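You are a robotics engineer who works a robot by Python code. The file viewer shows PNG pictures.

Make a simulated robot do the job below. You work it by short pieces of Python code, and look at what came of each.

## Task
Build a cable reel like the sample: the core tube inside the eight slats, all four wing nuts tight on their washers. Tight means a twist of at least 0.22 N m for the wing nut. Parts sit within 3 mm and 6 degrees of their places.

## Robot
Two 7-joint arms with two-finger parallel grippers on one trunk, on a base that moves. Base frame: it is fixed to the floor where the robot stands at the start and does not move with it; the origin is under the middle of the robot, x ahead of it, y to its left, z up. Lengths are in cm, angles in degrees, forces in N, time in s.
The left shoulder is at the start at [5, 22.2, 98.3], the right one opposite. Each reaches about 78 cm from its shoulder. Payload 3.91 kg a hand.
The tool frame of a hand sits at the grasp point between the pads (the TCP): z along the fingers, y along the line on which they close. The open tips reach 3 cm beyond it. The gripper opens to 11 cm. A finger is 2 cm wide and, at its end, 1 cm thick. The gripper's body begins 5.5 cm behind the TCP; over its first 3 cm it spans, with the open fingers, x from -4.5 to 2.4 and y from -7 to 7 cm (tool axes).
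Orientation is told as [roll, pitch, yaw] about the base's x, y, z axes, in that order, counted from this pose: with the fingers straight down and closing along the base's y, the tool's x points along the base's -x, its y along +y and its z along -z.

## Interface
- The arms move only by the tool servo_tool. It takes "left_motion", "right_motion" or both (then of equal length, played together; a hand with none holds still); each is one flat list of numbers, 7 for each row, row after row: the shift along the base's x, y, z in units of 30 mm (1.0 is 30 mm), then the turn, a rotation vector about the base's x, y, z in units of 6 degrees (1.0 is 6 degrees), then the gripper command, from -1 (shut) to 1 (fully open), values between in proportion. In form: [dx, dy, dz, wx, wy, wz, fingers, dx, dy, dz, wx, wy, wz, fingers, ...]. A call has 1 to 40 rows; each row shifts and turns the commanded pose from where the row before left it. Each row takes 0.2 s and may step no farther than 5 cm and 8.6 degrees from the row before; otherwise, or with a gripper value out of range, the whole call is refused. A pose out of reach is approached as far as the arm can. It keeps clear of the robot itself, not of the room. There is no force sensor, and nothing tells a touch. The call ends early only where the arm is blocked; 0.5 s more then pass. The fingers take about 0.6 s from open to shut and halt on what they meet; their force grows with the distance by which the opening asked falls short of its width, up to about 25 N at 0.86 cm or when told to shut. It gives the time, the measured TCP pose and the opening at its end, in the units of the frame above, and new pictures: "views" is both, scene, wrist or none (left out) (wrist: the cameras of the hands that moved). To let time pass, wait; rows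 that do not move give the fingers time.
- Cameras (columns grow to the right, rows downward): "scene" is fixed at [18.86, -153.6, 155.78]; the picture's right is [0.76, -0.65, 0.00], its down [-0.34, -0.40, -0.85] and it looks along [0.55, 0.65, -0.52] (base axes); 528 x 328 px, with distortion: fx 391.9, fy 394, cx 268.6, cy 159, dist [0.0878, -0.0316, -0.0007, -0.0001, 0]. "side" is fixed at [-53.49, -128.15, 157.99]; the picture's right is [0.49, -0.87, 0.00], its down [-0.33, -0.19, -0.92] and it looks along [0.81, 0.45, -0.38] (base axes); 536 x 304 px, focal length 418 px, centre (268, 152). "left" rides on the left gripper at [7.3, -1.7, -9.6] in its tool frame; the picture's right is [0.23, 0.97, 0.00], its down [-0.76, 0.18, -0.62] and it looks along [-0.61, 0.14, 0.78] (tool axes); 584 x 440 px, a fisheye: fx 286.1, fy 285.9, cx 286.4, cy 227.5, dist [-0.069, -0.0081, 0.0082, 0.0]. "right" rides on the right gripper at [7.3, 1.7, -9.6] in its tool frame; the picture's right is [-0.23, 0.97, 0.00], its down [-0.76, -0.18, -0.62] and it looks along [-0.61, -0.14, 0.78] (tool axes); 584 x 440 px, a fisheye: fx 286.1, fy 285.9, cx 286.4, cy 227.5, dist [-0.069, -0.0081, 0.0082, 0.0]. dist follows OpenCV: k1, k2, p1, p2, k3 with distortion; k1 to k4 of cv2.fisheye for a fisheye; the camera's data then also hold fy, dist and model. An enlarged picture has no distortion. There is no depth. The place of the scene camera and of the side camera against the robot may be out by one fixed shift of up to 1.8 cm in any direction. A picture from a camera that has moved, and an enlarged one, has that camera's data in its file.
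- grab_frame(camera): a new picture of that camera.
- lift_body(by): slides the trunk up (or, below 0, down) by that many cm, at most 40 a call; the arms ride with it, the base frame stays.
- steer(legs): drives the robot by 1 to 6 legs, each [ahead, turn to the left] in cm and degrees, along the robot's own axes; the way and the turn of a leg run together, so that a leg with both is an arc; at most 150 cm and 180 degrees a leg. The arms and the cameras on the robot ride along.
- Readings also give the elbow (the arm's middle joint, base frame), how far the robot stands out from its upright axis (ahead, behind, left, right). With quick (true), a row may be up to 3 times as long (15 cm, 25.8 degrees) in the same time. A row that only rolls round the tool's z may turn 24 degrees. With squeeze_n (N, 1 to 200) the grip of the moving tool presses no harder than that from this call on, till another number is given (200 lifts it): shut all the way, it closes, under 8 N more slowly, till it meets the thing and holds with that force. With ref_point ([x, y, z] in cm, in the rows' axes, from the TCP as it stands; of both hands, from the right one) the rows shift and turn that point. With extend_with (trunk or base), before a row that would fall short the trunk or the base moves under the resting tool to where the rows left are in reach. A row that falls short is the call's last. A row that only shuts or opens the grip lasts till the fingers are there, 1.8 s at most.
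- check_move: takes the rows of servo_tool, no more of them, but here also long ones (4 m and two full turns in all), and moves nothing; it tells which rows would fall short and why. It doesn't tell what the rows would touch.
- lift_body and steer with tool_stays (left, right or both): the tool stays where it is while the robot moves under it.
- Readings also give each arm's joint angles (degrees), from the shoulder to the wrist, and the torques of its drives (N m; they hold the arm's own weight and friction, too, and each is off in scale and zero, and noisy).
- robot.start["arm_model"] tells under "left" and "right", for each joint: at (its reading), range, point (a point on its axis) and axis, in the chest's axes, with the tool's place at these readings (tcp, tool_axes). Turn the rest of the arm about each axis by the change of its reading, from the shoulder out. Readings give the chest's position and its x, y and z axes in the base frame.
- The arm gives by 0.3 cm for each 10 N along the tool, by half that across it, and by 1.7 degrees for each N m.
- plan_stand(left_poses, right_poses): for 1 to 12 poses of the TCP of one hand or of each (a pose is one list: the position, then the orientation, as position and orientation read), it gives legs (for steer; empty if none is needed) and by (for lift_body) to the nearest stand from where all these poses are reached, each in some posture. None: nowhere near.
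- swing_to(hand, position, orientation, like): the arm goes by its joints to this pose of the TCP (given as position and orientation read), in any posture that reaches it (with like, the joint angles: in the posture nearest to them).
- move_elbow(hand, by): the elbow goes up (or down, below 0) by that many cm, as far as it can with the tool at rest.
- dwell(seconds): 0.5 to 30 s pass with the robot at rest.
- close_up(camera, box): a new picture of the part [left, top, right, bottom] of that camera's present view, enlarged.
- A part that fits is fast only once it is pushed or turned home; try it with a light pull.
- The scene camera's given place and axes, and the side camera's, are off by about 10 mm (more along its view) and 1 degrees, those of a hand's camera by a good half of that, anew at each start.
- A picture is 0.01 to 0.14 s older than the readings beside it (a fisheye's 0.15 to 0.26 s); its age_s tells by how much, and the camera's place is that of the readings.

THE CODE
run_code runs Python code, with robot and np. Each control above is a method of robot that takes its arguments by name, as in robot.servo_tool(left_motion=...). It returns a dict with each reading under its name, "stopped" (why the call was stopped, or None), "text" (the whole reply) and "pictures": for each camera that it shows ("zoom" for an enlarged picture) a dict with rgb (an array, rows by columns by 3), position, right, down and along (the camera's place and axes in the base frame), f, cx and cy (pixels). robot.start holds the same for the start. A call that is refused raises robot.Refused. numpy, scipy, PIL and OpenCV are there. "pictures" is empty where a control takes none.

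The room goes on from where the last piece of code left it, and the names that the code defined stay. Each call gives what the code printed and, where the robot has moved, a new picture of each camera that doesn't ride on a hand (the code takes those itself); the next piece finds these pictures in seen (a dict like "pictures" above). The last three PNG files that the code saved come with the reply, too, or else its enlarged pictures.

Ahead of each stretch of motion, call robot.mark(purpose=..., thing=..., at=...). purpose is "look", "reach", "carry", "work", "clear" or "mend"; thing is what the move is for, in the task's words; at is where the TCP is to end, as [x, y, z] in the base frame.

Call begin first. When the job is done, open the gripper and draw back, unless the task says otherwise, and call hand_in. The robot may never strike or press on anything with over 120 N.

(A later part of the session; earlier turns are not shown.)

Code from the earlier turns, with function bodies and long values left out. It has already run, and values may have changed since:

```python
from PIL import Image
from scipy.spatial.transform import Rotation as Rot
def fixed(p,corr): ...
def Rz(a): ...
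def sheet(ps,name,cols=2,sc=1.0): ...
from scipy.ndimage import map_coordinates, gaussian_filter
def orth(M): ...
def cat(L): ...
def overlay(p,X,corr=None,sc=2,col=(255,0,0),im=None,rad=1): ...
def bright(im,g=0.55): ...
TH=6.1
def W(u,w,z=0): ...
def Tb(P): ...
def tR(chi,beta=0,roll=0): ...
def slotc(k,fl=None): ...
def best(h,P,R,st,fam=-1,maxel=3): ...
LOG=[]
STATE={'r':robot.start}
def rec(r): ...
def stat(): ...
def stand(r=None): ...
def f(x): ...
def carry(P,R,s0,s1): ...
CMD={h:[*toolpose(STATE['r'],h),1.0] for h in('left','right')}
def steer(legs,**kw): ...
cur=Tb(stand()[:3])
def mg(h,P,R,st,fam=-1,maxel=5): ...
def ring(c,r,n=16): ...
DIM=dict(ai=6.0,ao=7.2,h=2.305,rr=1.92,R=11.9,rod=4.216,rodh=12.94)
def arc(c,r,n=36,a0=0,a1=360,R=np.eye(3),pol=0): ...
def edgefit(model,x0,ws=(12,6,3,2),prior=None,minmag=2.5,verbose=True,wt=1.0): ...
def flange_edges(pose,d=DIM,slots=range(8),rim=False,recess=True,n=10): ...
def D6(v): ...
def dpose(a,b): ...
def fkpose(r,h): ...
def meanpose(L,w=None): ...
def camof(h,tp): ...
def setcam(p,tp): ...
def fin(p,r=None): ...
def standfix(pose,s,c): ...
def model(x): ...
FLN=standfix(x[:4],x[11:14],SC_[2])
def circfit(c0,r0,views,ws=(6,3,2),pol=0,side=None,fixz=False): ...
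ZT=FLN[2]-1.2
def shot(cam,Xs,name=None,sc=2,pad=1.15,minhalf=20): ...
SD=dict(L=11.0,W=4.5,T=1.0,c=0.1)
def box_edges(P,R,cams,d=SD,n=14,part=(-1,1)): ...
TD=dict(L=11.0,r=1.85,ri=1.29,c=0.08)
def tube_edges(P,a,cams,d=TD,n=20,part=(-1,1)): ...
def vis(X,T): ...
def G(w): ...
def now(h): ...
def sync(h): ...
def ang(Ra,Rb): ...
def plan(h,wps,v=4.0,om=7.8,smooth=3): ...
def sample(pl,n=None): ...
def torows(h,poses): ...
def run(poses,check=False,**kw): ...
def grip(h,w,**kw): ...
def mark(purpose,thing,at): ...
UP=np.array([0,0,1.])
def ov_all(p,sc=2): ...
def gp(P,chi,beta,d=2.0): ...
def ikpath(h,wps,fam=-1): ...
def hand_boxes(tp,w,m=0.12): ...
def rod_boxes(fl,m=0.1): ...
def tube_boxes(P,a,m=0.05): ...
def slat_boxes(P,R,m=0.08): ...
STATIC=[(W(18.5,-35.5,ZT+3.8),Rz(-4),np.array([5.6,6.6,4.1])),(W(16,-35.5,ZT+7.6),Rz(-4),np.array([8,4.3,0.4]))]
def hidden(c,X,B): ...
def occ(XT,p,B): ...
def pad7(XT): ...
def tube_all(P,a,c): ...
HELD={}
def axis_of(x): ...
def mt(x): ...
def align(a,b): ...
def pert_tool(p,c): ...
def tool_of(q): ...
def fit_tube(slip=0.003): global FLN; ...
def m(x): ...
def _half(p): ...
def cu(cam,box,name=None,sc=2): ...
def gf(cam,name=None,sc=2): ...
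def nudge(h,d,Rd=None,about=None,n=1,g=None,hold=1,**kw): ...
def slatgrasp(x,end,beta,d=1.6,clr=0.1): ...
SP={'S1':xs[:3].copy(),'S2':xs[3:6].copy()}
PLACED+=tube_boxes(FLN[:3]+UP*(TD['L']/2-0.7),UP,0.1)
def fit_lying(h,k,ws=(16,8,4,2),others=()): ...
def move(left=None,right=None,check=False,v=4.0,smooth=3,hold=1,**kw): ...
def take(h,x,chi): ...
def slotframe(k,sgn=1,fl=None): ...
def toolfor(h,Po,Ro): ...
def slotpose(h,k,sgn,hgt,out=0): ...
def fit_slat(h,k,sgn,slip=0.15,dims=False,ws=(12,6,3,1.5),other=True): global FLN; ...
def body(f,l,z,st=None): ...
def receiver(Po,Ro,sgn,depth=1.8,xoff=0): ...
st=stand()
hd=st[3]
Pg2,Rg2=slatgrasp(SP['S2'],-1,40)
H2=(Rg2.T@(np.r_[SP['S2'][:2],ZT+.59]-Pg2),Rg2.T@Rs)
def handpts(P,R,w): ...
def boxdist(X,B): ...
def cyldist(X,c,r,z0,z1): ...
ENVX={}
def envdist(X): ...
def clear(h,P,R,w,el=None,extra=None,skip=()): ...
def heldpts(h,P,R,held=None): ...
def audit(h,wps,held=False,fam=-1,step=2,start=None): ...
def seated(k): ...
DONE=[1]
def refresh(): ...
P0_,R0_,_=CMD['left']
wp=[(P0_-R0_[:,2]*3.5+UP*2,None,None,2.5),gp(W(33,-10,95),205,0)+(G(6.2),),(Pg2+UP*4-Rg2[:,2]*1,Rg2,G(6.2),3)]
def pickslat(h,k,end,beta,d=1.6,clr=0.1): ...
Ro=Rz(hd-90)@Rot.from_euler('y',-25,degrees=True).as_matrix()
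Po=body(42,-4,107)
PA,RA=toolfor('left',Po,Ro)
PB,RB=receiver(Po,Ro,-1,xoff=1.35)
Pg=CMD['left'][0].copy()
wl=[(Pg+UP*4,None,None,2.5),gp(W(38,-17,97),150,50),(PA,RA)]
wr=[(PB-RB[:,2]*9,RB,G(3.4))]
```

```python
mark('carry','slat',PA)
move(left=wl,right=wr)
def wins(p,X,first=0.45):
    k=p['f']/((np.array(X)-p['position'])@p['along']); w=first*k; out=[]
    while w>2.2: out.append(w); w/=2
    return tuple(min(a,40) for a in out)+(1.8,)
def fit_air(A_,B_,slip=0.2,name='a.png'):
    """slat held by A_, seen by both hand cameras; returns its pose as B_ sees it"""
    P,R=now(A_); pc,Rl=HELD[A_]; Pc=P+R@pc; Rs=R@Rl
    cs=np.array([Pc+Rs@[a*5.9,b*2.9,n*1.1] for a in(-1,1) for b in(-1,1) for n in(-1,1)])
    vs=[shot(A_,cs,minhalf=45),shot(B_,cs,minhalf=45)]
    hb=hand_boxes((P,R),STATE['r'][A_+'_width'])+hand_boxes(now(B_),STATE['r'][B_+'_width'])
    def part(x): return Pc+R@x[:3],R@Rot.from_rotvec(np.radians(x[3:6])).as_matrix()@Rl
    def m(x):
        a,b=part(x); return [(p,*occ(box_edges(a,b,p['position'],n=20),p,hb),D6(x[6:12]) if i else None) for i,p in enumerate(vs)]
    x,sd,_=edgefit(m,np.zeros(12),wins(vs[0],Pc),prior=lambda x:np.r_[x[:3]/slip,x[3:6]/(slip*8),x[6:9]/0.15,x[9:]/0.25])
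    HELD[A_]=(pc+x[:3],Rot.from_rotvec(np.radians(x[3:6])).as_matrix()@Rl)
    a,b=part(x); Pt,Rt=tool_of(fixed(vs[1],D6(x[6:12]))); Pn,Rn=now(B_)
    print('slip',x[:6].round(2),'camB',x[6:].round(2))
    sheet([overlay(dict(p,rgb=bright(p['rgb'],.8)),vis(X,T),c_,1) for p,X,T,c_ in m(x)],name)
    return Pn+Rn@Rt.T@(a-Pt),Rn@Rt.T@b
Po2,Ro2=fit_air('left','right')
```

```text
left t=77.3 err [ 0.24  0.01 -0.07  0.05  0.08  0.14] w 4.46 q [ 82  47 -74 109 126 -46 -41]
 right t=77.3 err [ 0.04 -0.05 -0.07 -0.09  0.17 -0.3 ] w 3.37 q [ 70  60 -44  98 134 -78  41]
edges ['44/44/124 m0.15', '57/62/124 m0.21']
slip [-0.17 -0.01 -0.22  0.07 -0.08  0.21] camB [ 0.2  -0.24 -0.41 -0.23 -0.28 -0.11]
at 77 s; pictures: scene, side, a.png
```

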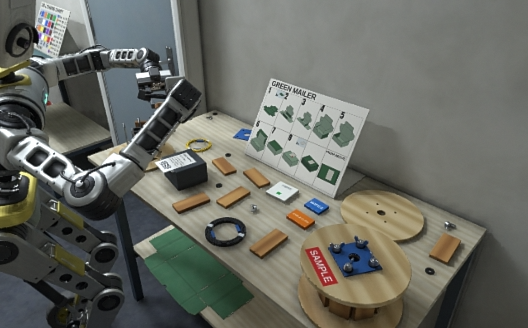

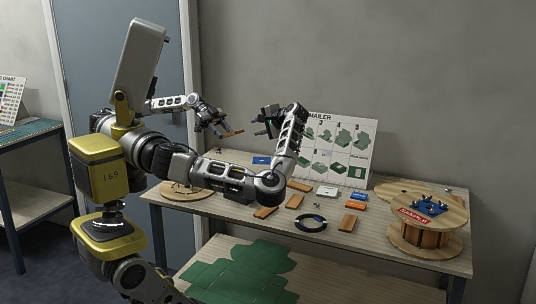

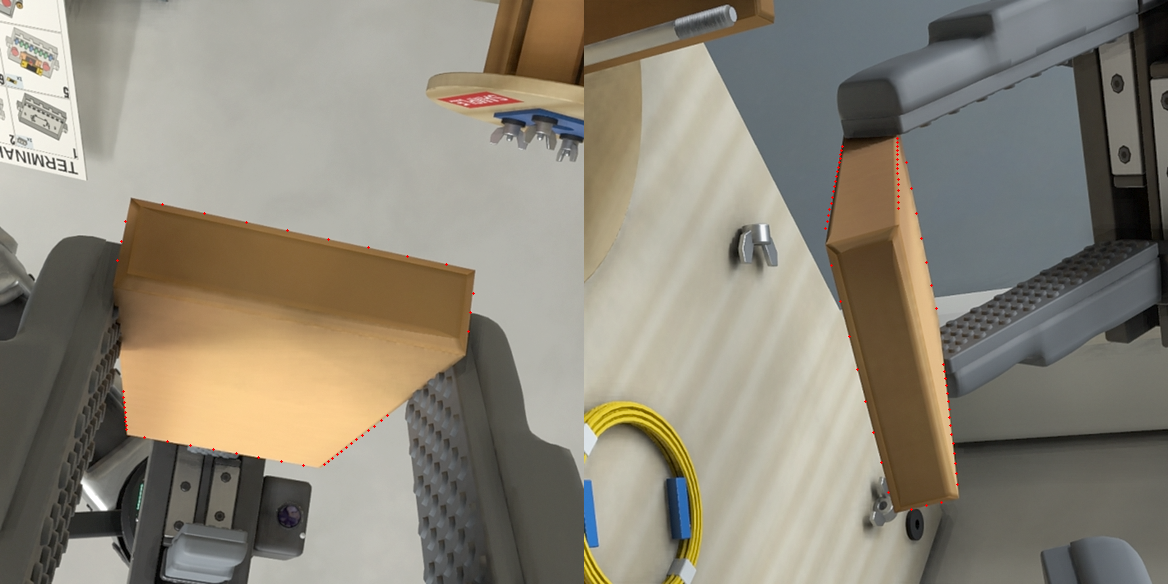

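```python
from scipy.spatial import ConvexHull
SD.update(c2=0.05,cl=0.17)
def slat_verts(d=SD):
    L,Wd,T_,c,c2,cl=d['L']/2,d['W']/2,d['T']/2,d['c'],d['c2'],d['cl']; V=[]
    for a in(-1,1):
        for b in(-1,1):
            for n in(-1,1): V+=[[a*(L-cl),b*Wd,n*(T_-c2)],[a*(L-cl),b*(Wd-c2),n*T_],[a*L,b*(Wd-c),n*(T_-c)]]
    return np.array(V)
def sil_idx(V,cam,dens=3.0,minlen=0.5):
    H_=ConvexHull(V); fr=H_.equations[:,:3]@cam+H_.equations[:,3]>0; out=[]
    for i,s in enumerate(H_.simplices):
        if not fr[i]: continue
        for j,nb in enumerate(H_.neighbors[i]):
            if not fr[nb]:
                a,b=[s[k] for k in range(3) if k!=j]; l=np.linalg.norm(V[a]-V[b])
                if l>minlen:
                    n=int(np.clip(l*dens,4,24)); out+=[(a,b,t) for t in np.linspace(0.08 if l>2 else 0.2,0.92 if l>2 else 0.8,n)]
    o=np.array(out); return o[:,0].astype(int),o[:,1].astype(int),o[:,2:3]
def sil_pts(V,idx,P,R):
    a,b,t=idx; d=V[b]-V[a]; X=V[a]+d*t; d=d/np.linalg.norm(d,axis=1)[:,None]
    return P+X@R.T,np.c_[d@R.T,np.zeros((len(X),3)),np.ones(len(X))]
P,R=now('left'); pc,Rl=HELD['left']; Pc=P+R@pc; Rs=R@Rl
cs=np.array([Pc+Rs@[a*5.9,b*2.9,n*1.1] for a in(-1,1) for b in(-1,1) for n in(-1,1)])
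vs=[shot('left',cs,minhalf=45),shot('right',cs,minhalf=35),shot('side',cs,minhalf=20)]
hb=hand_boxes((P,R),4.5)+hand_boxes(now('right'),3.4); V=slat_verts()
IDX=[sil_idx(V,(p['position']-Pc)@Rs,5) for p in vs]
def m(x):
    a,b=Pc+R@x[:3],R@Rot.from_rotvec(np.radians(x[3:6])).as_matrix()@Rl; V=slat_verts(dict(SD,L=x[12],W=x[13],T=x[14],c=x[15],cl=x[16],c2=x[17]))
    return [(p,*occ(sil_pts(V,IDX[i],a,b),p,hb),D6(x[6:12]) if i else None) for i,p in enumerate(vs[:2])]
x0=np.r_[np.zeros(12),11.05,4.6,1.2,0.15,0.17,0.05]
x,sd,_=edgefit(m,x0,(16,8,4,2,1.5),prior=lambda x:np.r_[x[:3]/.3,x[3:6]/2,x[6:9]/0.1,x[9:12]/0.15,(x[12:]-x0[12:])/[.05,.02,.02,.04,.04,.02]])
print(x.round(3)); print(sd.round(3)); print((pc+x[:3]),(Rot.from_rotvec(np.radians(x[3:6])).as_matrix()@Rl).round(3))
ims=[overlay(dict(p,rgb=bright(p['rgb'],.8)),vis(X,T),c_,1.2) for p,X,T,c_ in m(x)]; sheet(ims,'a.png')
pz=shot('right',ring(Pc+Rs@[5.5,-2,0],1.0),'b.png',1.5,minhalf=8)
```

```text
edges ['81/81/102 m0.09', '81/87/102 m0.34']
[-0.005 -0.009  0.01   0.139  0.047  0.01   0.148 -0.244 -0.239 -0.105 -0.189 -0.042 11.056  4.582  1.191  0.15   0.162  0.036]
[0.023 0.004 0.032 0.059 0.07  0.052 0.038 0.062 0.079 0.113 0.095 0.084 0.045 0.014 0.008 0.04  0.029 0.009]
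[-2.312 -0.021  5.048] [[-0.765 -0.004 -0.644]
 [-0.005  1.     0.   ]
 [ 0.644  0.004 -0.765]]
at 77 s; pictures: a.png, b.png
```

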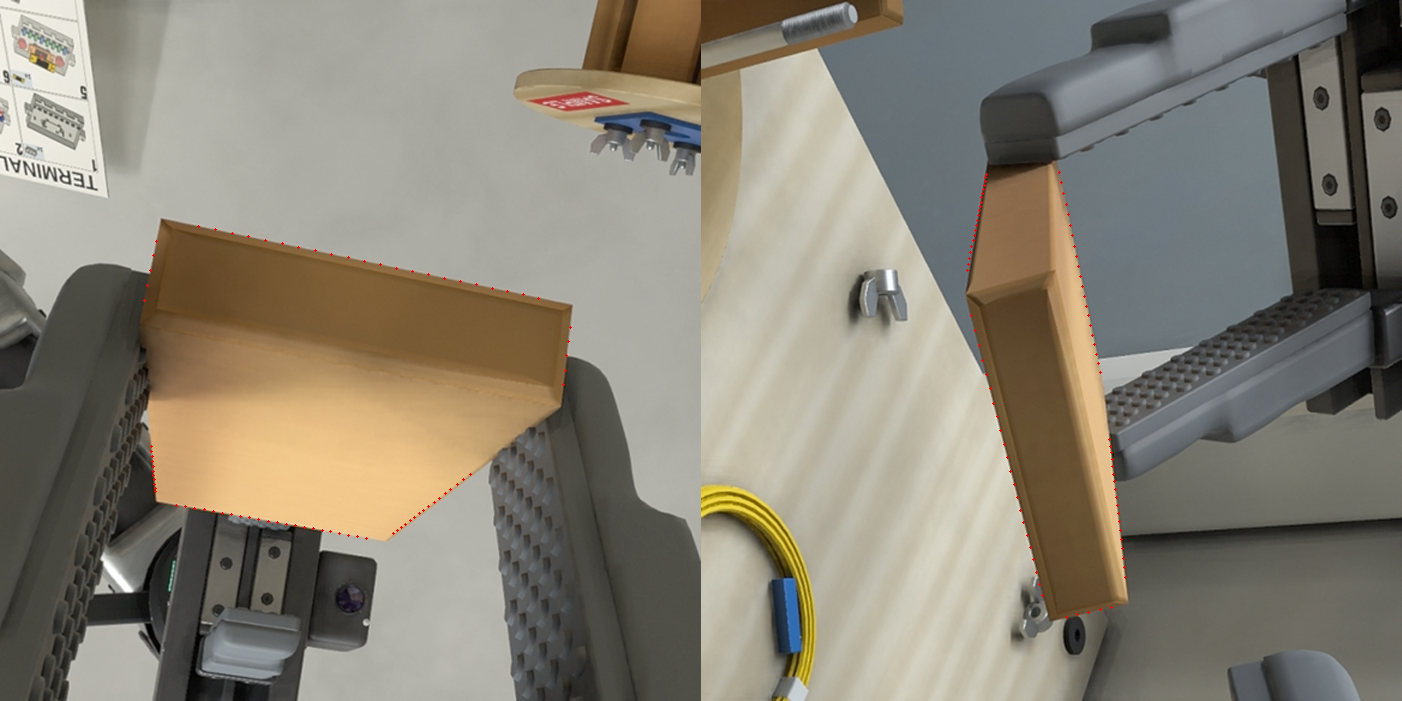

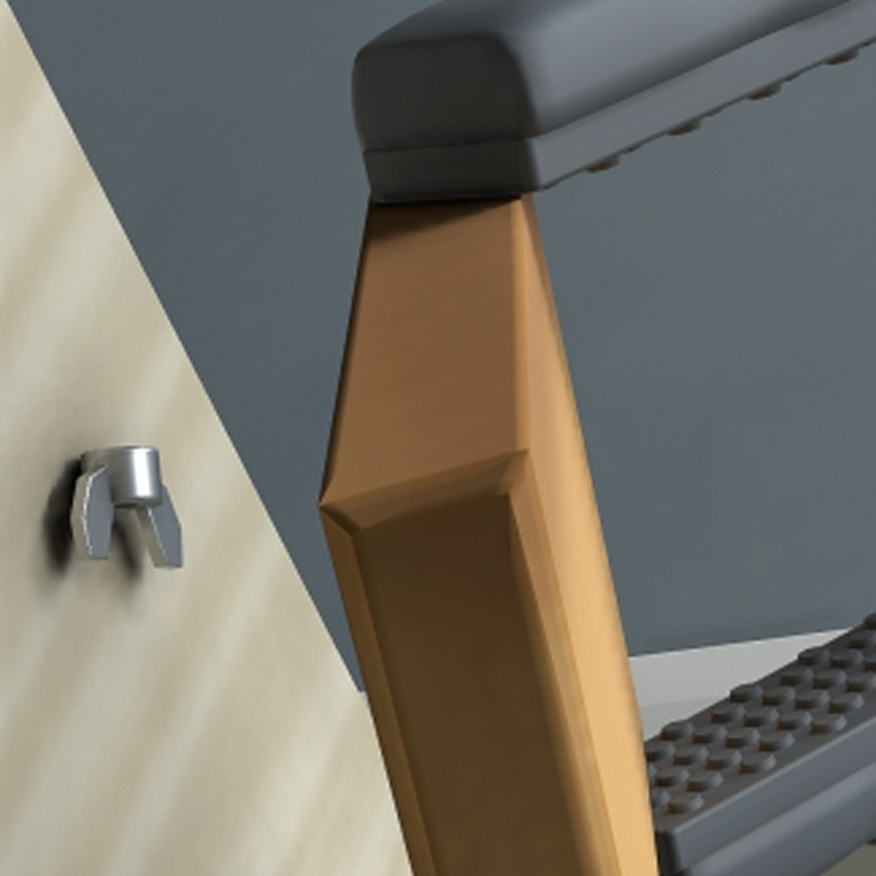

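```python
SD.update(L=11.05,W=4.585,T=1.19,c=0.15,cl=0.16,c2=0.05)
def slat_V(d=SD): return np.r_[slat_verts(d),slat_verts(dict(d,c2=0.0005))]
def slat_idx(cam,dens=4):
    V=slat_V(); n=len(V)//2; a,b,t=sil_idx(V[:n],cam,dens); k=np.abs(V[a,0]-V[b,0])>8
    a2,b2,t2=sil_idx(V[n:],cam,dens); k2=np.abs(V[n+a2,0]-V[n+b2,0])<8
    return np.r_[a[k],a2[k2]+n],np.r_[b[k],b2[k2]+n],np.r_[t[k],t2[k2]]
_ic={}
def box_edges(P,R,cams,d=SD,n=None,part=None):
    key=tuple(np.round(cams,3))+(STATE['r']['clock'],STATE.get('fitid',0))
    if key not in _ic:
        if len(_ic)>50: _ic.clear()
        _ic[key]=slat_idx((np.array(cams)-P)@R)
    return sil_pts(slat_V(dict(SD,**d)),_ic[key],P,R)
Po2,Ro2=fit_air('left','right')
PB,RB=receiver(Po2,Ro2,-1,xoff=1.35); sync('right')
mark('reach','slat',PB); move(right=[(PB-RB[:,2]*3,RB,None,3),(PB,RB,None,1.5)])
Po2,Ro2=fit_air('left','right',0.05); P,R=now('right'); endp=R.T@(Po2+Ro2[:,0]*SD['L']/2-P); print('end in B',endp,(R.T@Ro2).round(3))
```

```text
edges ['66/70/92 m0.11', '76/77/92 m0.19']
slip [ 0.01 -0.01 -0.02  0.05  0.08 -0.04] camB [ 0.14 -0.35 -0.34 -0.42 -0.19  0.05]
 right t=79.2 err [ 0.1   0.16 -0.02  0.07 -0.02  0.41] w 3.37 q [ 67  50 -49 103 125 -67  46]
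edges ['61/70/92 m0.16', '76/77/92 m0.06']
slip [-0.01  0.    0.02  0.11 -0.03  0.05] camB [-0.04  0.03  0.02  0.02  0.12 -0.04]
end in B [1.693 0.105 1.01 ] [[ 0.013 -1.    -0.007]
 [ 0.007 -0.007  1.   ]
 [-1.    -0.013  0.007]]
at 79 s; pictures: scene, side, a.png
```

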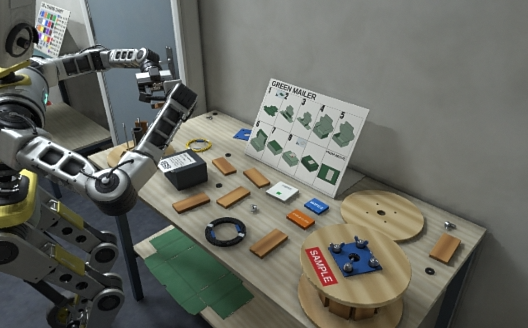

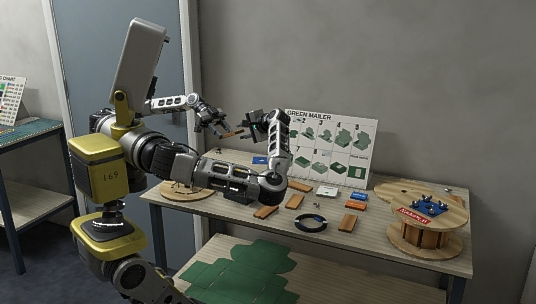

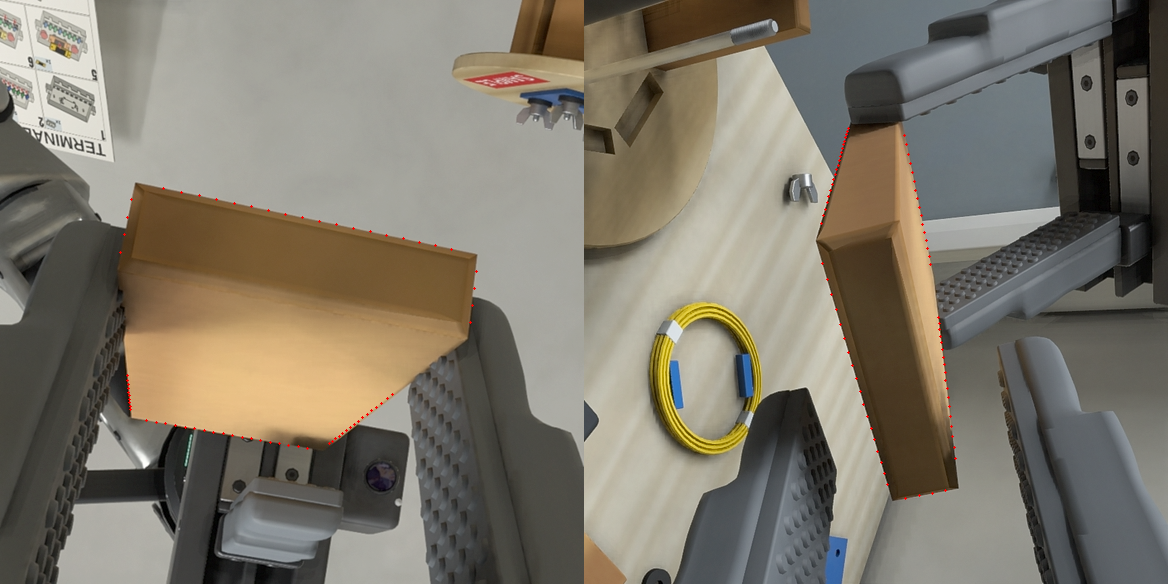

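```python
_move=move
def move(left=None,right=None,hold=2,**kw): return _move(left,right,hold=hold,**kw)
nudge('right',R@[0.25,0.1,0],hold=0,g=G(2.2))
grip('right',0); print(STATE['r']['right_width'])
assert 1.0<STATE['r']['right_width']<1.3
Rl=R.T@Ro2; Rl=align(Rl[:,2],np.array([0,np.sign(Rl[1,2]),0]))@Rl
endp=np.array([1.44,0,endp[2]]); HELD['right']=(endp-Rl[:,0]*SD['L']/2,Rl)
mark('clear','slat',CMD['left'][0]-CMD['left'][1][:,2]*8)
grip('left',6.2)
PL,RL,_=CMD['left']
for s in(1,-1):
    P_,R_=slotpose('right',5,s,0.8); print(s,R_[:,0].round(2),best('right',P_,R_,stand(),-1,5))
```

```text
right t=79.9 err [-0.03  0.14  0.01  0.02 -0.06  0.41] w 2.19 q [ 67  50 -48 104 125 -67  46]
 right t=80.5 err [-0.02  0.12 -0.01 -0.04 -0.01  0.38] w 1.1 q [ 67  50 -48 104 125 -67  46]
1.1
 left t=81.1 err [ 0.21 -0.05 -0.15  0.18  0.    0.05] w 6.15 q [ 82  47 -74 109 126 -46 -41]
1 [ 0.78 -0.63  0.01] (np.float64(20.262486297412956), array([ 92.14 ,  -2.738, -90.32 , 100.314,  91.405, -89.631, -55.403]), array([[ 57.485, -57.902, 113.275],
       [ 57.485, -57.902, 113.275],
       [ 57.485, -57.902, 113.275],
       [ 57.485, -57.902, 113.275]]))
-1 [-0.78  0.63  0.01] (np.float64(23.281276513003004), array([ 92.998,   0.281, -91.326,  97.301,  93.473, -87.96 , 118.482]), array([[ 57.137, -59.433, 113.691],
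       [ 57.137, -59.433, 113.691],
       [ 57.137, -59.433, 113.691],
       [ 57.137, -59.433, 113.691]]))
at 81 s; pictures: scene, side
```

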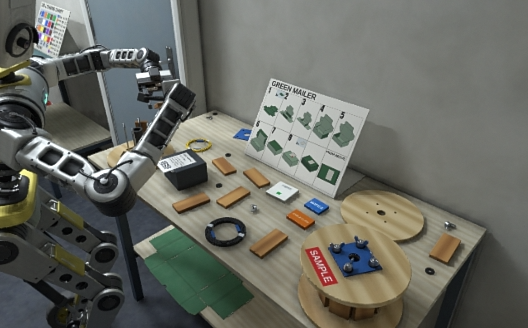

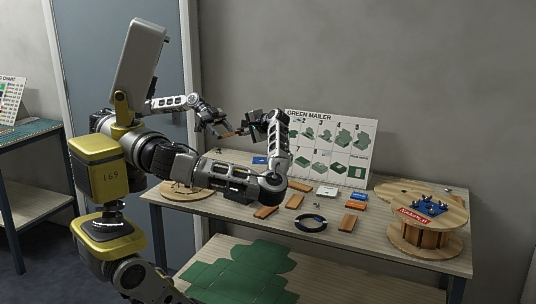

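```python
PR,RR,_=CMD['right']
wl=[(PL-RL[:,2]*6,None,None,3),(W(20,7,104),tR(105,35))]
P1,R1_=slotpose('right',5,-1,12,5); wr=[(PR-RR[:,2]*1.5+UP*0.5,None,None,0.7),(P1,R1_),slotpose('right',5,-1,3.5,1.5),slotpose('right',5,-1,0.8)+(None,2)]
audit('left',wl); audit('right',wr,True)
def hh(wl,wr,held=None):
    a=sample(plan('left',wl)) if wl else [CMD['left']]; b=sample(plan('right',wr)) if wr else [CMD['right']]; out=[]
    for i in range(max(len(a),len(b))):
        A_=a[min(i,len(a)-1)]; B_=b[min(i,len(b)-1)]; X1,r1=handpts(A_[0],A_[1],max(1,(A_[2]+1)*5.5)); X2,r2=handpts(B_[0],B_[1],max(1,(B_[2]+1)*5.5))
        out.append(round(float((np.linalg.norm(X1[:,None]-X2[None],axis=2)-r1[:,None]-r2[None]).min()),1))
    print('hand-hand',out[::2])
hh(wl,wr); move(left=wl,right=wr,check=True)
```

```text
left 34/6.4 33/10.0 28/12.3 23/10.8 21/10.5 23/13.7 22/15.5 22/15.5
right 40/15.3 40/16.0 35/13.8 30/10.0 28/6.8 28/4.8 21/3.5sl 27/1.4sl 23/-0.3sl 23/-0.6sl
hand-hand [7.1, 11.8, 16.9, 20.1, 23.6, 25.7, 23.7, 20.1, 18.5]
left 20 rows: every row is in reach
right 20 rows: right hand would fall short: row 17, 18 (row 17: the arm would meet the other arm; short by 0.7 cm and 0.0 degrees; the last pose is in reach with the trunk moved by -5.0 cm; with extend_with the robot looks for a place from which the rows are in reach)
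at 81 s; pictures: scene, side
```

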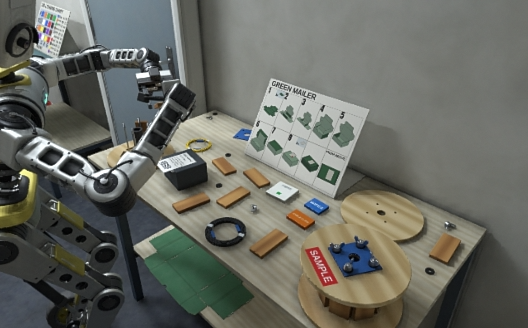

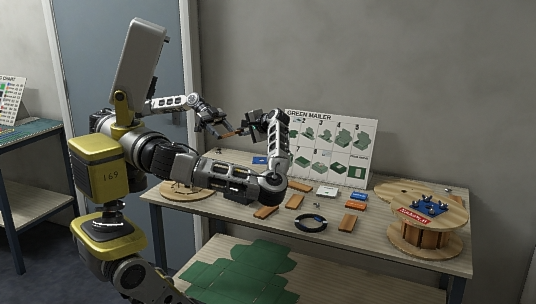

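```python
def run(poses,check=False,quiet=False,**kw):
    rows={h:torows(h,ps) for h,ps in poses.items()}; n=len(next(iter(rows.values())))
    k=int(np.ceil(n/40))
    if check:
        t=robot.check_move(**{h+'_motion':torows(h,ps[::-1][::k][::-1]).ravel().tolist() for h,ps in poses.items()})['text']
        ok=t.strip()=='every row is in reach'
        if check is True or not ok: print(n,'rows:',t)
        if check is True: return ok
        assert ok,'path not in reach'
    for i in range(0,n,40):
        r=rec(robot.servo_tool(**{h+'_motion':rw[i:i+40].ravel().tolist() for h,rw in rows.items()},**kw))
        for h in rows:
            p,R,g=poses[h][min(i+39,n-1)]; CMD[h]=[p.copy(),R.copy(),g]
        if r.get('stopped'):
            print(r['text'][-400:])
            for h in rows: sync(h)
            raise RuntimeError('stopped')
    if not quiet:
        for h in rows:
            e=dpose(now(h),CMD[h]); print(' %s t=%.1f err'%(h,r['clock']),e.round(2),'w',r[h+'_width'],'q',np.round(r[h+'_joint angles']).astype(int))
    return r
mark('carry','slat',slotpose('right',5,-1,-0.7)[0])
move(left=wl,right=wr,check='go')
STATE['fitid']=1
e,Rd,foot=fit_slat('right',5,-1,ws=(16,8,4,2,1.5))
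```

```text
left t=85.3 err [-0.06  0.31 -0.15  0.16 -0.14 -0.03] w 6.15 q [ 86 108 -72 120 123 -77 -46]
 right t=85.3 err [ 0.1   0.11 -0.12  0.25  0.12  0.41] w 1.1 q [ 93   0 -92  97  94 -87 118]
edges ['177/188/376 m0.13', '95/100/376 m0.14', '133/134/374 m0.10']
foot (up,along,across) [ 0.599 -0.086  0.065] rot [-0.23  0.12 -0.33] slip [-0.12 -0.02  0.17  0.25  0.2   0.14] flange [ 67.18 -25.29  81.11   6.29] dims
at 85 s; pictures: scene, side, a.png
```

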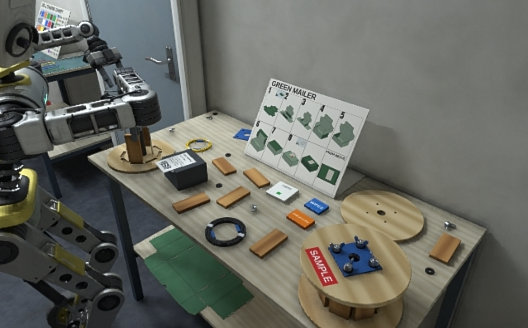

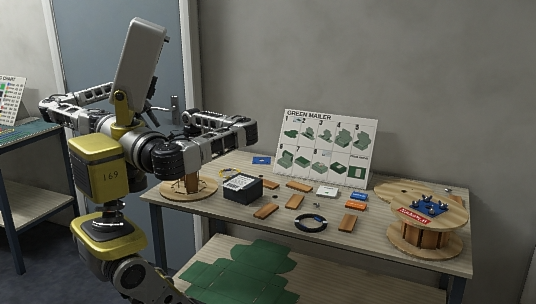

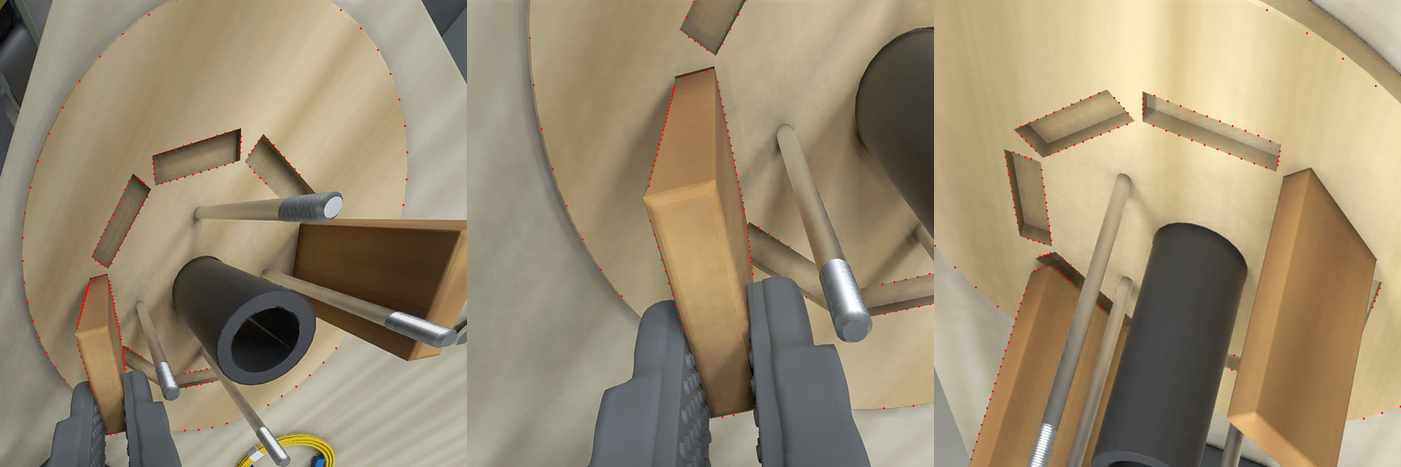

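```python
def insert(h,k,sgn,e,Rd,foot,press=0.2):
    P,R,g=CMD[h]; P1=Rd@(P-foot)+foot-e+UP*min(0.3,e[2]); R1_=Rd@R; P2=P1-UP*(min(0.3,e[2])+0.7+press)
    ps=[((P+P1)/2,orth(R+R1_),g),(P1,R1_,g)]+[(P1+(P2-P1)*t,R1_,g) for t in(0.15,0.35,0.6,0.85,1,1,1)]
    mark('work','slat',P2); run({h:ps})
    STATE['fitid']+=1; e,Rd,foot=fit_slat(h,k,sgn,slip=0.05,ws=(10,5,2,1.5))
    print('torques',STATE['r'][h+'_joint torques'],LOG[-2][h+'_joint torques']); return e
e=insert('right',5,-1,e,Rd,foot)
```

```text
right t=87.2 err [0.1  0.08 0.1  0.12 0.13 0.18] w 1.09 q [ 94   0 -94  98  94 -85 119]
edges ['155/163/376 m0.11', '68/74/376 m0.18', '120/120/374 m0.10']
foot (up,along,across) [-0.742 -0.019  0.033] rot [ 0.41 -0.1  -0.14] slip [ 0.01  0.01  0.03 -0.18  0.14  0.1 ] flange [ 67.18 -25.3   81.11   6.34] dims 
torques [10.83, 0.69, 5.58, -0.21, -0.16, 0.05, 0.01] [11.35, 0.52, 6.63, -0.51, 0.12, 0.03, -0.03]
at 87 s; pictures: scene, side, a.png
```

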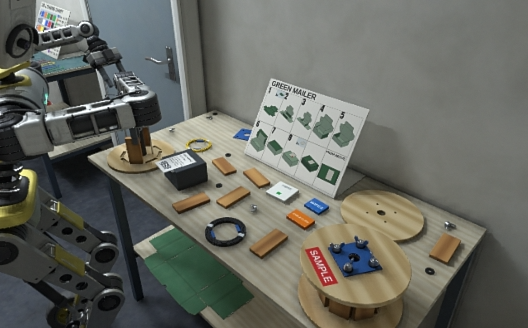

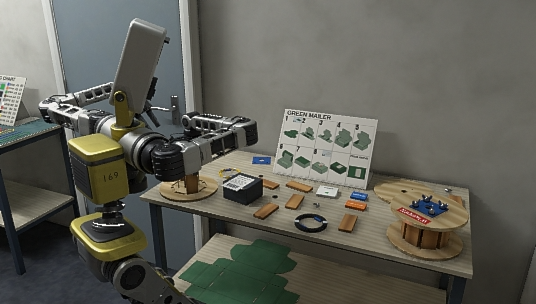

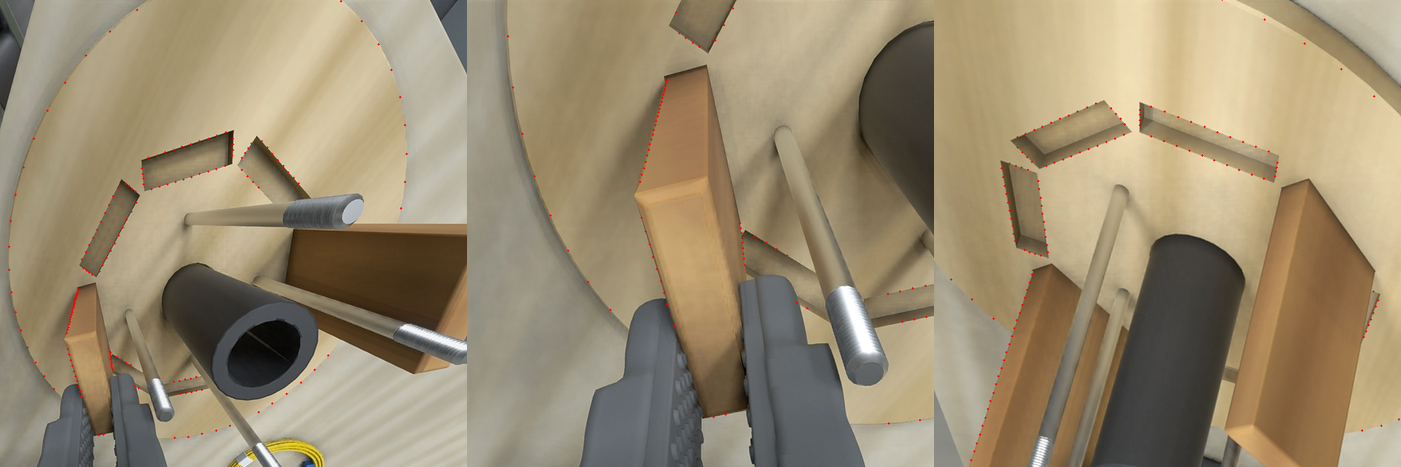

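```python
DONE.append(5); refresh()
SP.update(S3=np.array([86.45,-51.2,82]),S4=np.array([90.75,-64.6,82]),S5=np.array([66.2,-62.7,176]),S6=np.array([78.0,-68.7,187.5]),S7=np.array([73.05,-92.2,187]))
END={'S3':-1,'S4':-1,'S5':1,'S6':1,'S7':1}
for phi in(-8,-3,2):
    st=np.r_[W(cur[0],cur[1],112.2),phi+TH]; print(phi)
    for k in END:
        s=[]
        for b in(0,15,30,45):
            P,R=slatgrasp(SP[k],END[k],b); o=best('right',P,R,st,-1,5); s.append((-1 if o is None else int(o[0]),clear('right',P,R,6.2,None if o is None else o[2][0],skip=('table',))[0]))
        print('  ',k,s)
    print('   slot7',[mg('right',slotc(7)+[0,0,dz],tR(141,-45),st) for dz in(9,13)])
```

```text
-8
   S3 [(40, 0.7), (46, 1.4), (47, 2.5), (42, 2.8)]
   S4 [(-1, 5.0), (-1, 5.8), (-1, 5.9), (-1, 6.0)]
   S5 [(23, 4.1), (12, 5.2), (4, 6.2), (1, 6.8)]
   S6 [(40, 9.1), (44, 9.8), (35, 10.3), (30, 10.7)]
   S7 [(41, 6.1), (54, 6.2), (56, 6.6), (52, 7.4)]
   slot7 [28, 26]
-3
   S3 [(41, 0.7), (47, 1.4), (49, 2.5), (43, 2.8)]
   S4 [(26, 5.0), (9, 5.8), (-1, 5.9), (-1, 6.0)]
   S5 [(19, 4.1), (9, 5.2), (1, 6.2), (-1, 6.8)]
   S6 [(42, 9.1), (40, 9.8), (31, 10.3), (27, 10.7)]
   S7 [(41, 6.1), (57, 6.2), (45, 6.6), (47, 7.4)]
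   slot7 [30, 28]
2
   S3 [(41, 0.7), (48, 1.4), (49, 2.5), (44, 2.8)]
   S4 [(38, 5.0), (28, 5.8), (-1, 5.9), (-1, 6.0)]
   S5 [(16, 4.1), (6, 5.2), (-1, 6.2), (-1, 6.8)]
   S6 [(42, 9.1), (37, 9.8), (29, 10.3), (25, 10.7)]
   S7 [(44, 6.1), (38, 6.2), (40, 6.6), (43, 7.4)]
   slot7 [32, 29]
at 87 s; pictures: none, as the robot has not moved
```

```python
def release(h,w,rise=0.15):
    mark('clear','slat',CMD[h][0]+UP*6); nudge(h,[0,0,rise],g=G(w),hold=2,quiet=True)
ST2=np.r_[stand()[:3],2+TH]
Pg,Rg=slatgrasp(SP['S7'],1,45)
Ph,Rh=carry(Pg+UP*15+[2,10,0],tR(195,30),ST2,stand())
wr=[(CMD['right'][0]+UP*7,None,None,2.5),(W(4,-36,103),tR(160,10),G(5)),(Ph,Rh,G(6.2))]
audit('right',wr); print(Tb(Ph))
release('right',1.75)
mark('reach','slat',Pg); move(right=wr,check='go',hold=0)
r=steer([[0,ST2[3]-stand()[3]]]); stat()
pl=gf('left','a.png',1.4); pr=gf('right','b.png',1.4)
```

```text
right 23/-1.2sl 23/0.9ro 25/5.9 23/11.3 14/12.2 6/13.5 4/18.0 7/18.3 15/18.9 22/19.9 25/21.1 25/21.4
[-17.535 -81.132  97.834]
 right t=92.8 err [0.12 0.13 0.11 0.14 0.08 0.44] w 6.19 q [ 99 113 -90  99  99 -70 -23]
stand [-23.685 -15.068 111.95 ] 1.8
left [55.81, 11.97, 103.96] [0.1, -34.8, -50.0] w 6.15 q [ 86 108 -71 120 123 -77 -46] el [-28.  36. 113.]
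right [69.45, -82.87, 98.01] [0.1, -29.9, 15.2] w 6.19 q [ 99 113 -90  99  99 -70 -23] el [-27. -65. 110.]
t 94.5 base [30.13, -29.51, 8.1] chest [30.05, -29.7, 111.95] out [36.0, 29.3, 56.7, 64.6]
at 95 s; pictures: scene, side, a.png, b.png
```

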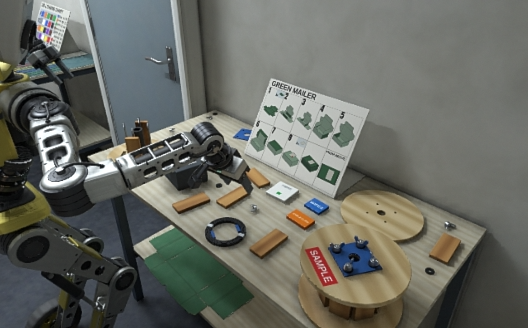

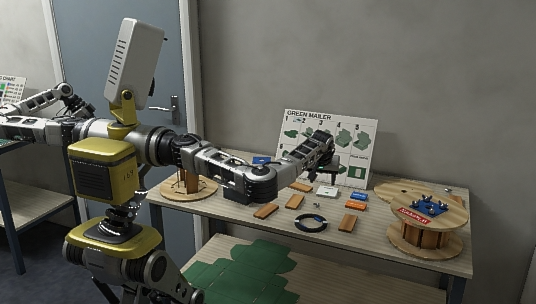

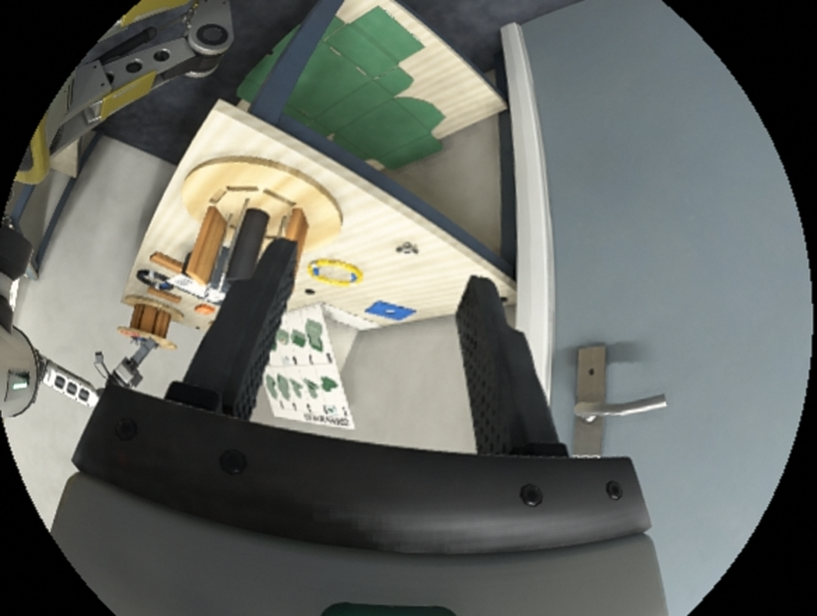

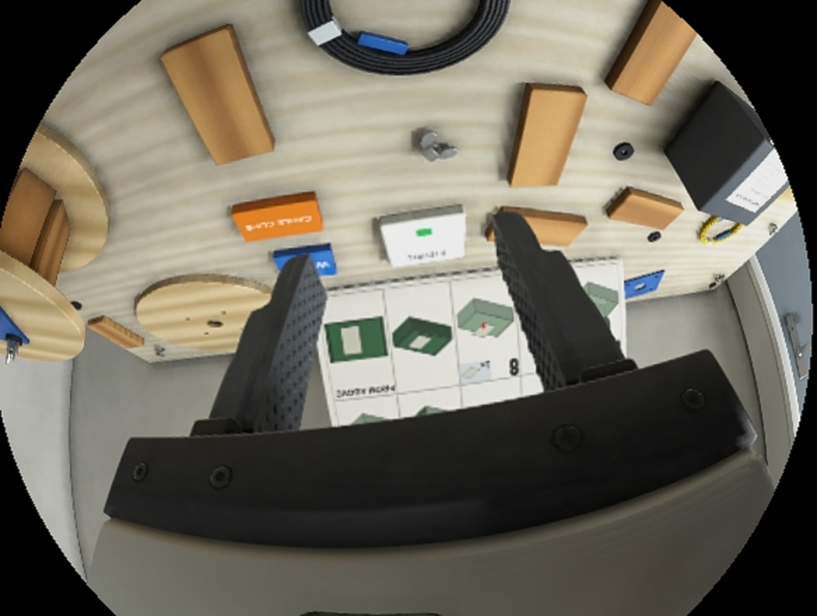

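```python
def fit_lying(h,k,ws=None,others=(),name='a.png',first=0.5):
    STATE['fitid']+=1
    x0=SP[k]; c=np.r_[x0[:2],ZT+SD['T']/2]; e=Rz(x0[2])
    p=shot(h,[c+e@[a*6.1,b*2.9,n] for a in(-1,1) for b in(-1,1) for n in(-.7,.7)],minhalf=45)
    hb=hand_boxes(p['tool'],STATE['r'][h+'_width'])+list(others)+STATIC
    m=lambda x:[(p,*occ(box_edges(np.r_[x[:2],ZT+SD['T']/2+x[3]],Rz(x[2]),p['position']),p,hb),None)]
    x,sd,_=edgefit(m,np.r_[x0,0],wins(p,c,first),prior=lambda x:[x[3]/0.1]); print(k,x,'moved',(x[:3]-x0).round(2))
    STATE['im']=overlay(p,vis(*m(x)[0][1:3]),None,1)
    if name: Image.fromarray(STATE['im']).save(name)
    SP[k]=x[:3].copy(); return x
def reel_edges(fl,p,hb,VIS=None):
    L=[pad7(flange_edges(fl,rim=True,recess=False,slots=[k for k in range(8) if k not in DONE]))] if len(DONE)<8 else [pad7(arc(fl[:3],DIM['R'],60))]
    L[0]=occ(L[0],p,hb+PLACED+rod_boxes(FLN))
    return cat(L)
def fit_reel(cams,first=0.6,name='b.png'):
    global FLN
    hb=STATIC+sum([hand_boxes(now(h),STATE['r'][h+'_width']) for h in('left','right')],[])
    vs=[shot(h,ring(FLN[:3],10)) for h in cams]
    V0=[reel_edges(FLN,p,hb)[1][:,6] for p in vs]
    def m(x):
        out=[]
        for p,v in zip(vs,V0):
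            X,T=reel_edges(x,p,[]); T[:,6]=v; out.append((p,X,T,None))
        return out
    x,sd,_=edgefit(m,FLN,wins(vs[0],FLN[:3],first),prior=lambda x:[(x[2]-FLN[2])/0.02]); print('reel',x,'moved',(x-FLN).round(2)); FLN=np.r_[x[:2],FLN[2],x[3]]; refresh()
    sheet([overlay(p,vis(X,T),None,1) for p,X,T,c in m(x)],name)
ims=[]
for k in('S7','S6','S5','S4','S3'): fit_lying('right',k,name=None); ims.append(STATE['im'])
sheet(ims,'a.png',cols=3,sc=0.75); fit_reel(['left'])
```

```text
edges ['88/90/90 m0.13']
S7 [ 73.169 -92.363 186.683   0.06 ] moved [ 0.12 -0.16 -0.32]
edges ['85/87/91 m0.14']
S6 [ 77.885 -69.081 187.269   0.294] moved [-0.11 -0.38 -0.23]
edges ['78/90/90 m0.14']
S5 [ 66.268 -62.827 175.392   0.035] moved [ 0.07 -0.13 -0.61]
edges ['40/47/91 m0.12']
S4 [ 90.768 -64.899  82.074   0.116] moved [ 0.02 -0.3   0.07]
edges ['87/88/92 m0.27']
S3 [ 86.022 -52.071  81.866   0.477] moved [-0.43 -0.87 -0.13]
edges ['109/109/228 m0.13']
reel [ 67.298 -25.311  81.087   6.097] moved [ 0.11 -0.01 -0.02 -0.24]
at 95 s; pictures: a.png, b.png
```

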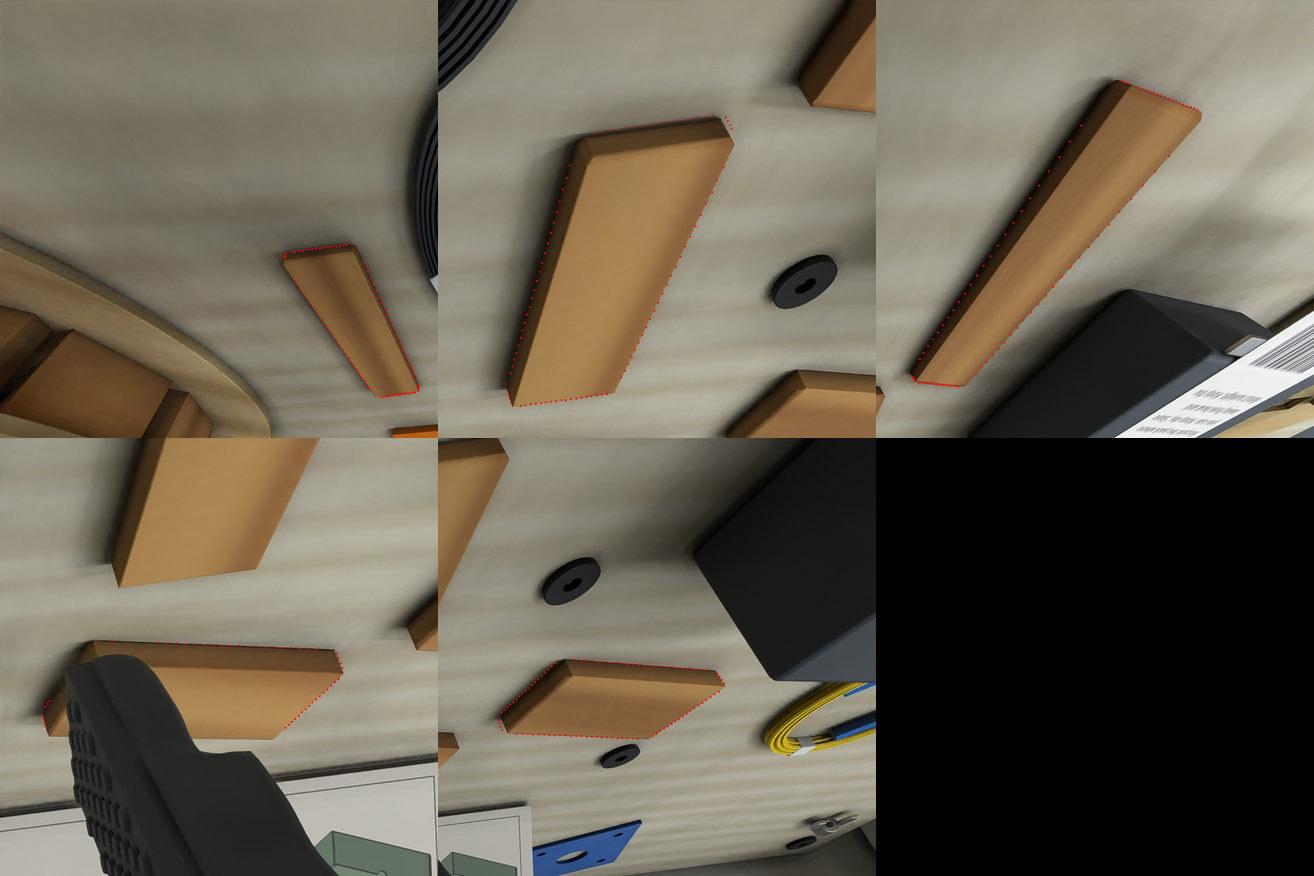

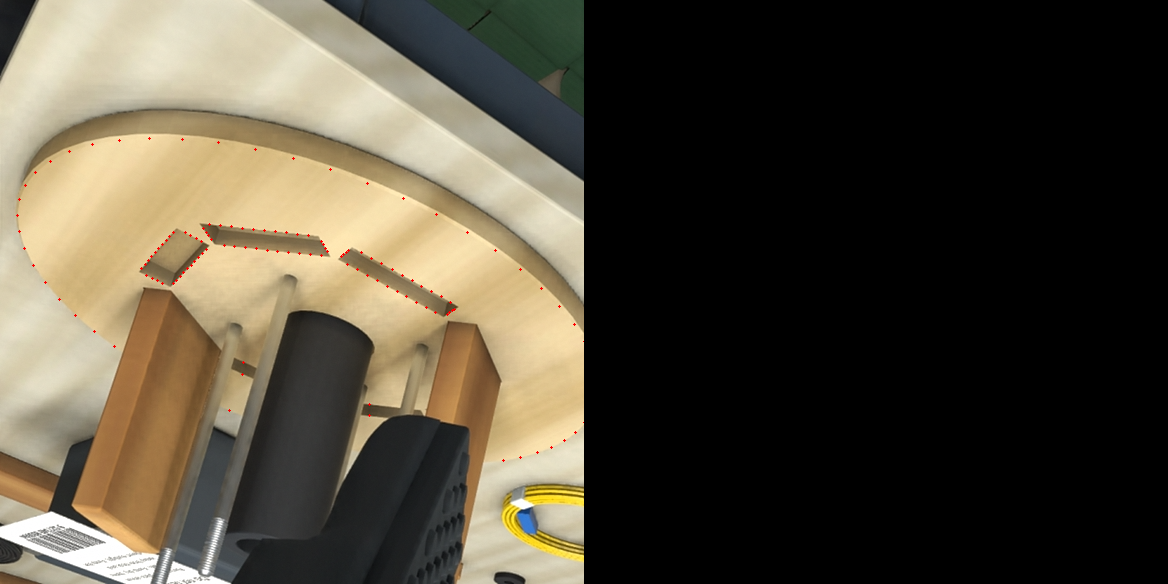

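```python
def chroma(p):
    im=gaussian_filter(p['rgb'].astype(float),(0.9,0.9,0)); c=(im[...,0]-im[...,2])/(im.sum(2)+12)*300
    p['g']=np.dstack([c]*3); return p
_shot=shot
def fit_lying(h,k,ws=None,others=(),name='a.png',first=0.5):
    STATE['fitid']+=1
    x0=SP[k]; c=np.r_[x0[:2],ZT+SD['T']/2]; e=Rz(x0[2])
    p=chroma(shot(h,[c+e@[a*6.1,b*2.9,n] for a in(-1,1) for b in(-1,1) for n in(-.7,.7)],minhalf=45))
    hb=hand_boxes(p['tool'],STATE['r'][h+'_width'])+list(others)+STATIC
    m=lambda x:[(p,*occ(box_edges(np.r_[x[:2],ZT+SD['T']/2+x[3]],Rz(x[2]),p['position']),p,hb),None)]
    x,sd,_=edgefit(m,np.r_[x0,0],wins(p,c,first),prior=lambda x:[x[3]/0.03],minmag=4); print(k,x,'moved',(x[:3]-x0).round(2))
    STATE['im']=overlay(p,vis(*m(x)[0][1:3]),None,1)
    if name: Image.fromarray(STATE['im']).save(name)
    SP[k]=x[:3].copy(); return x
for k in('S6','S5','S4','S3'): fit_lying('right',k,name=None,first=0.9)
sync('right'); sync('left')
Pg,Rg=slatgrasp(SP['S7'],1,45)
wr=[(Pg+UP*4,Rg,G(6.2),3.5)]; audit('right',wr)
mark('reach','slat',Pg); move(right=wr,check='go')
x=fit_lying('right','S7')
```

```text
edges ['56/91/91 m0.67']
S6 [ 78.138 -68.943 187.572   0.083] moved [0.25 0.14 0.3 ]
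edges ['62/90/90 m0.26']
S5 [ 66.271 -62.863 175.473  -0.013] moved [ 0.   -0.04  0.08]
edges ['45/46/91 m0.19']
S4 [ 90.906 -64.815  82.013   0.032] moved [ 0.14  0.08 -0.06]
edges ['72/92/92 m0.19']
S3 [ 86.55  -51.307  81.823   0.064] moved [ 0.53  0.76 -0.04]
right 26/14.5 31/10.9 38/6.5 41/4.4 41/4.4
 right t=96.4 err [ 0.24  0.15 -0.19  0.04 -0.   -0.02] w 6.19 q [ 112  118 -120   78  117  -44  -53]
edges ['70/92/92 m0.26']
S7 [ 73.396 -92.161 186.747   0.071] moved [0.23 0.2  0.06]
at 96 s; pictures: scene, side, a.png
```

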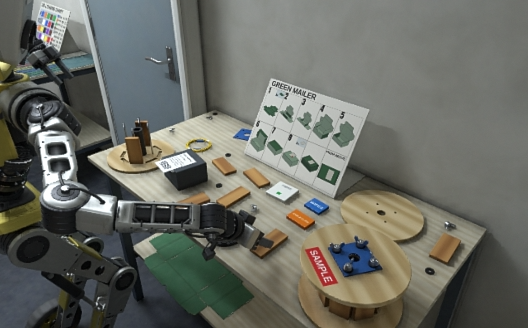

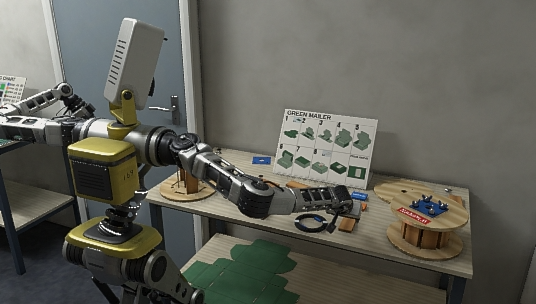

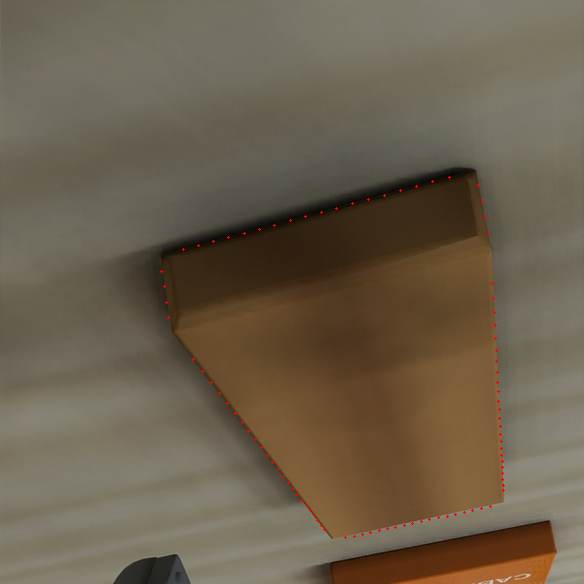

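```python
x=pickslat('right','S7',1,45)
pc,Rl=HELD['right']; HELD['right']=(pc,Rl@np.diag([-1,-1,1]))   # length axis toward the held end
Pg=CMD['right'][0].copy()
wr=[(Pg+UP*4,None,None,2.5),gp(W(17,-66,95),175,15),gp(W(24,-42,101),150,-28),slotpose('right',7,1,9,4),slotpose('right',7,1,3.0,1),slotpose('right',7,1,0.8)+(None,2)]
audit('right',wr,True); move(right=wr,check=True)
```

```text
right t=97.7 err [-0.11 -0.06  0.22  0.04  0.01 -0.09] w 6.19 q [ 120  118 -130   75  118  -42  -58]
edges ['85/88/92 m0.12']
S7 [ 73.249 -92.21  186.824   0.153] moved [-0.15 -0.05  0.08]
corner height 0.16 y 0.02
 right t=98.7 err [-0.12 -0.04  0.22  0.04  0.03 -0.06] w 4.49 q [ 120  118 -130   75  118  -42  -58]
right 43/1.2ta 39/4.5 38/6.6 29/8.5 24/9.5 22/9.9 16/5.9 13/3.5bo 18/2.8bo 22/4.0 28/0.4sl 31/-0.8sl 31/-0.8sl
25 rows: every row is in reach
at 99 s; pictures: scene, side, a.png
```

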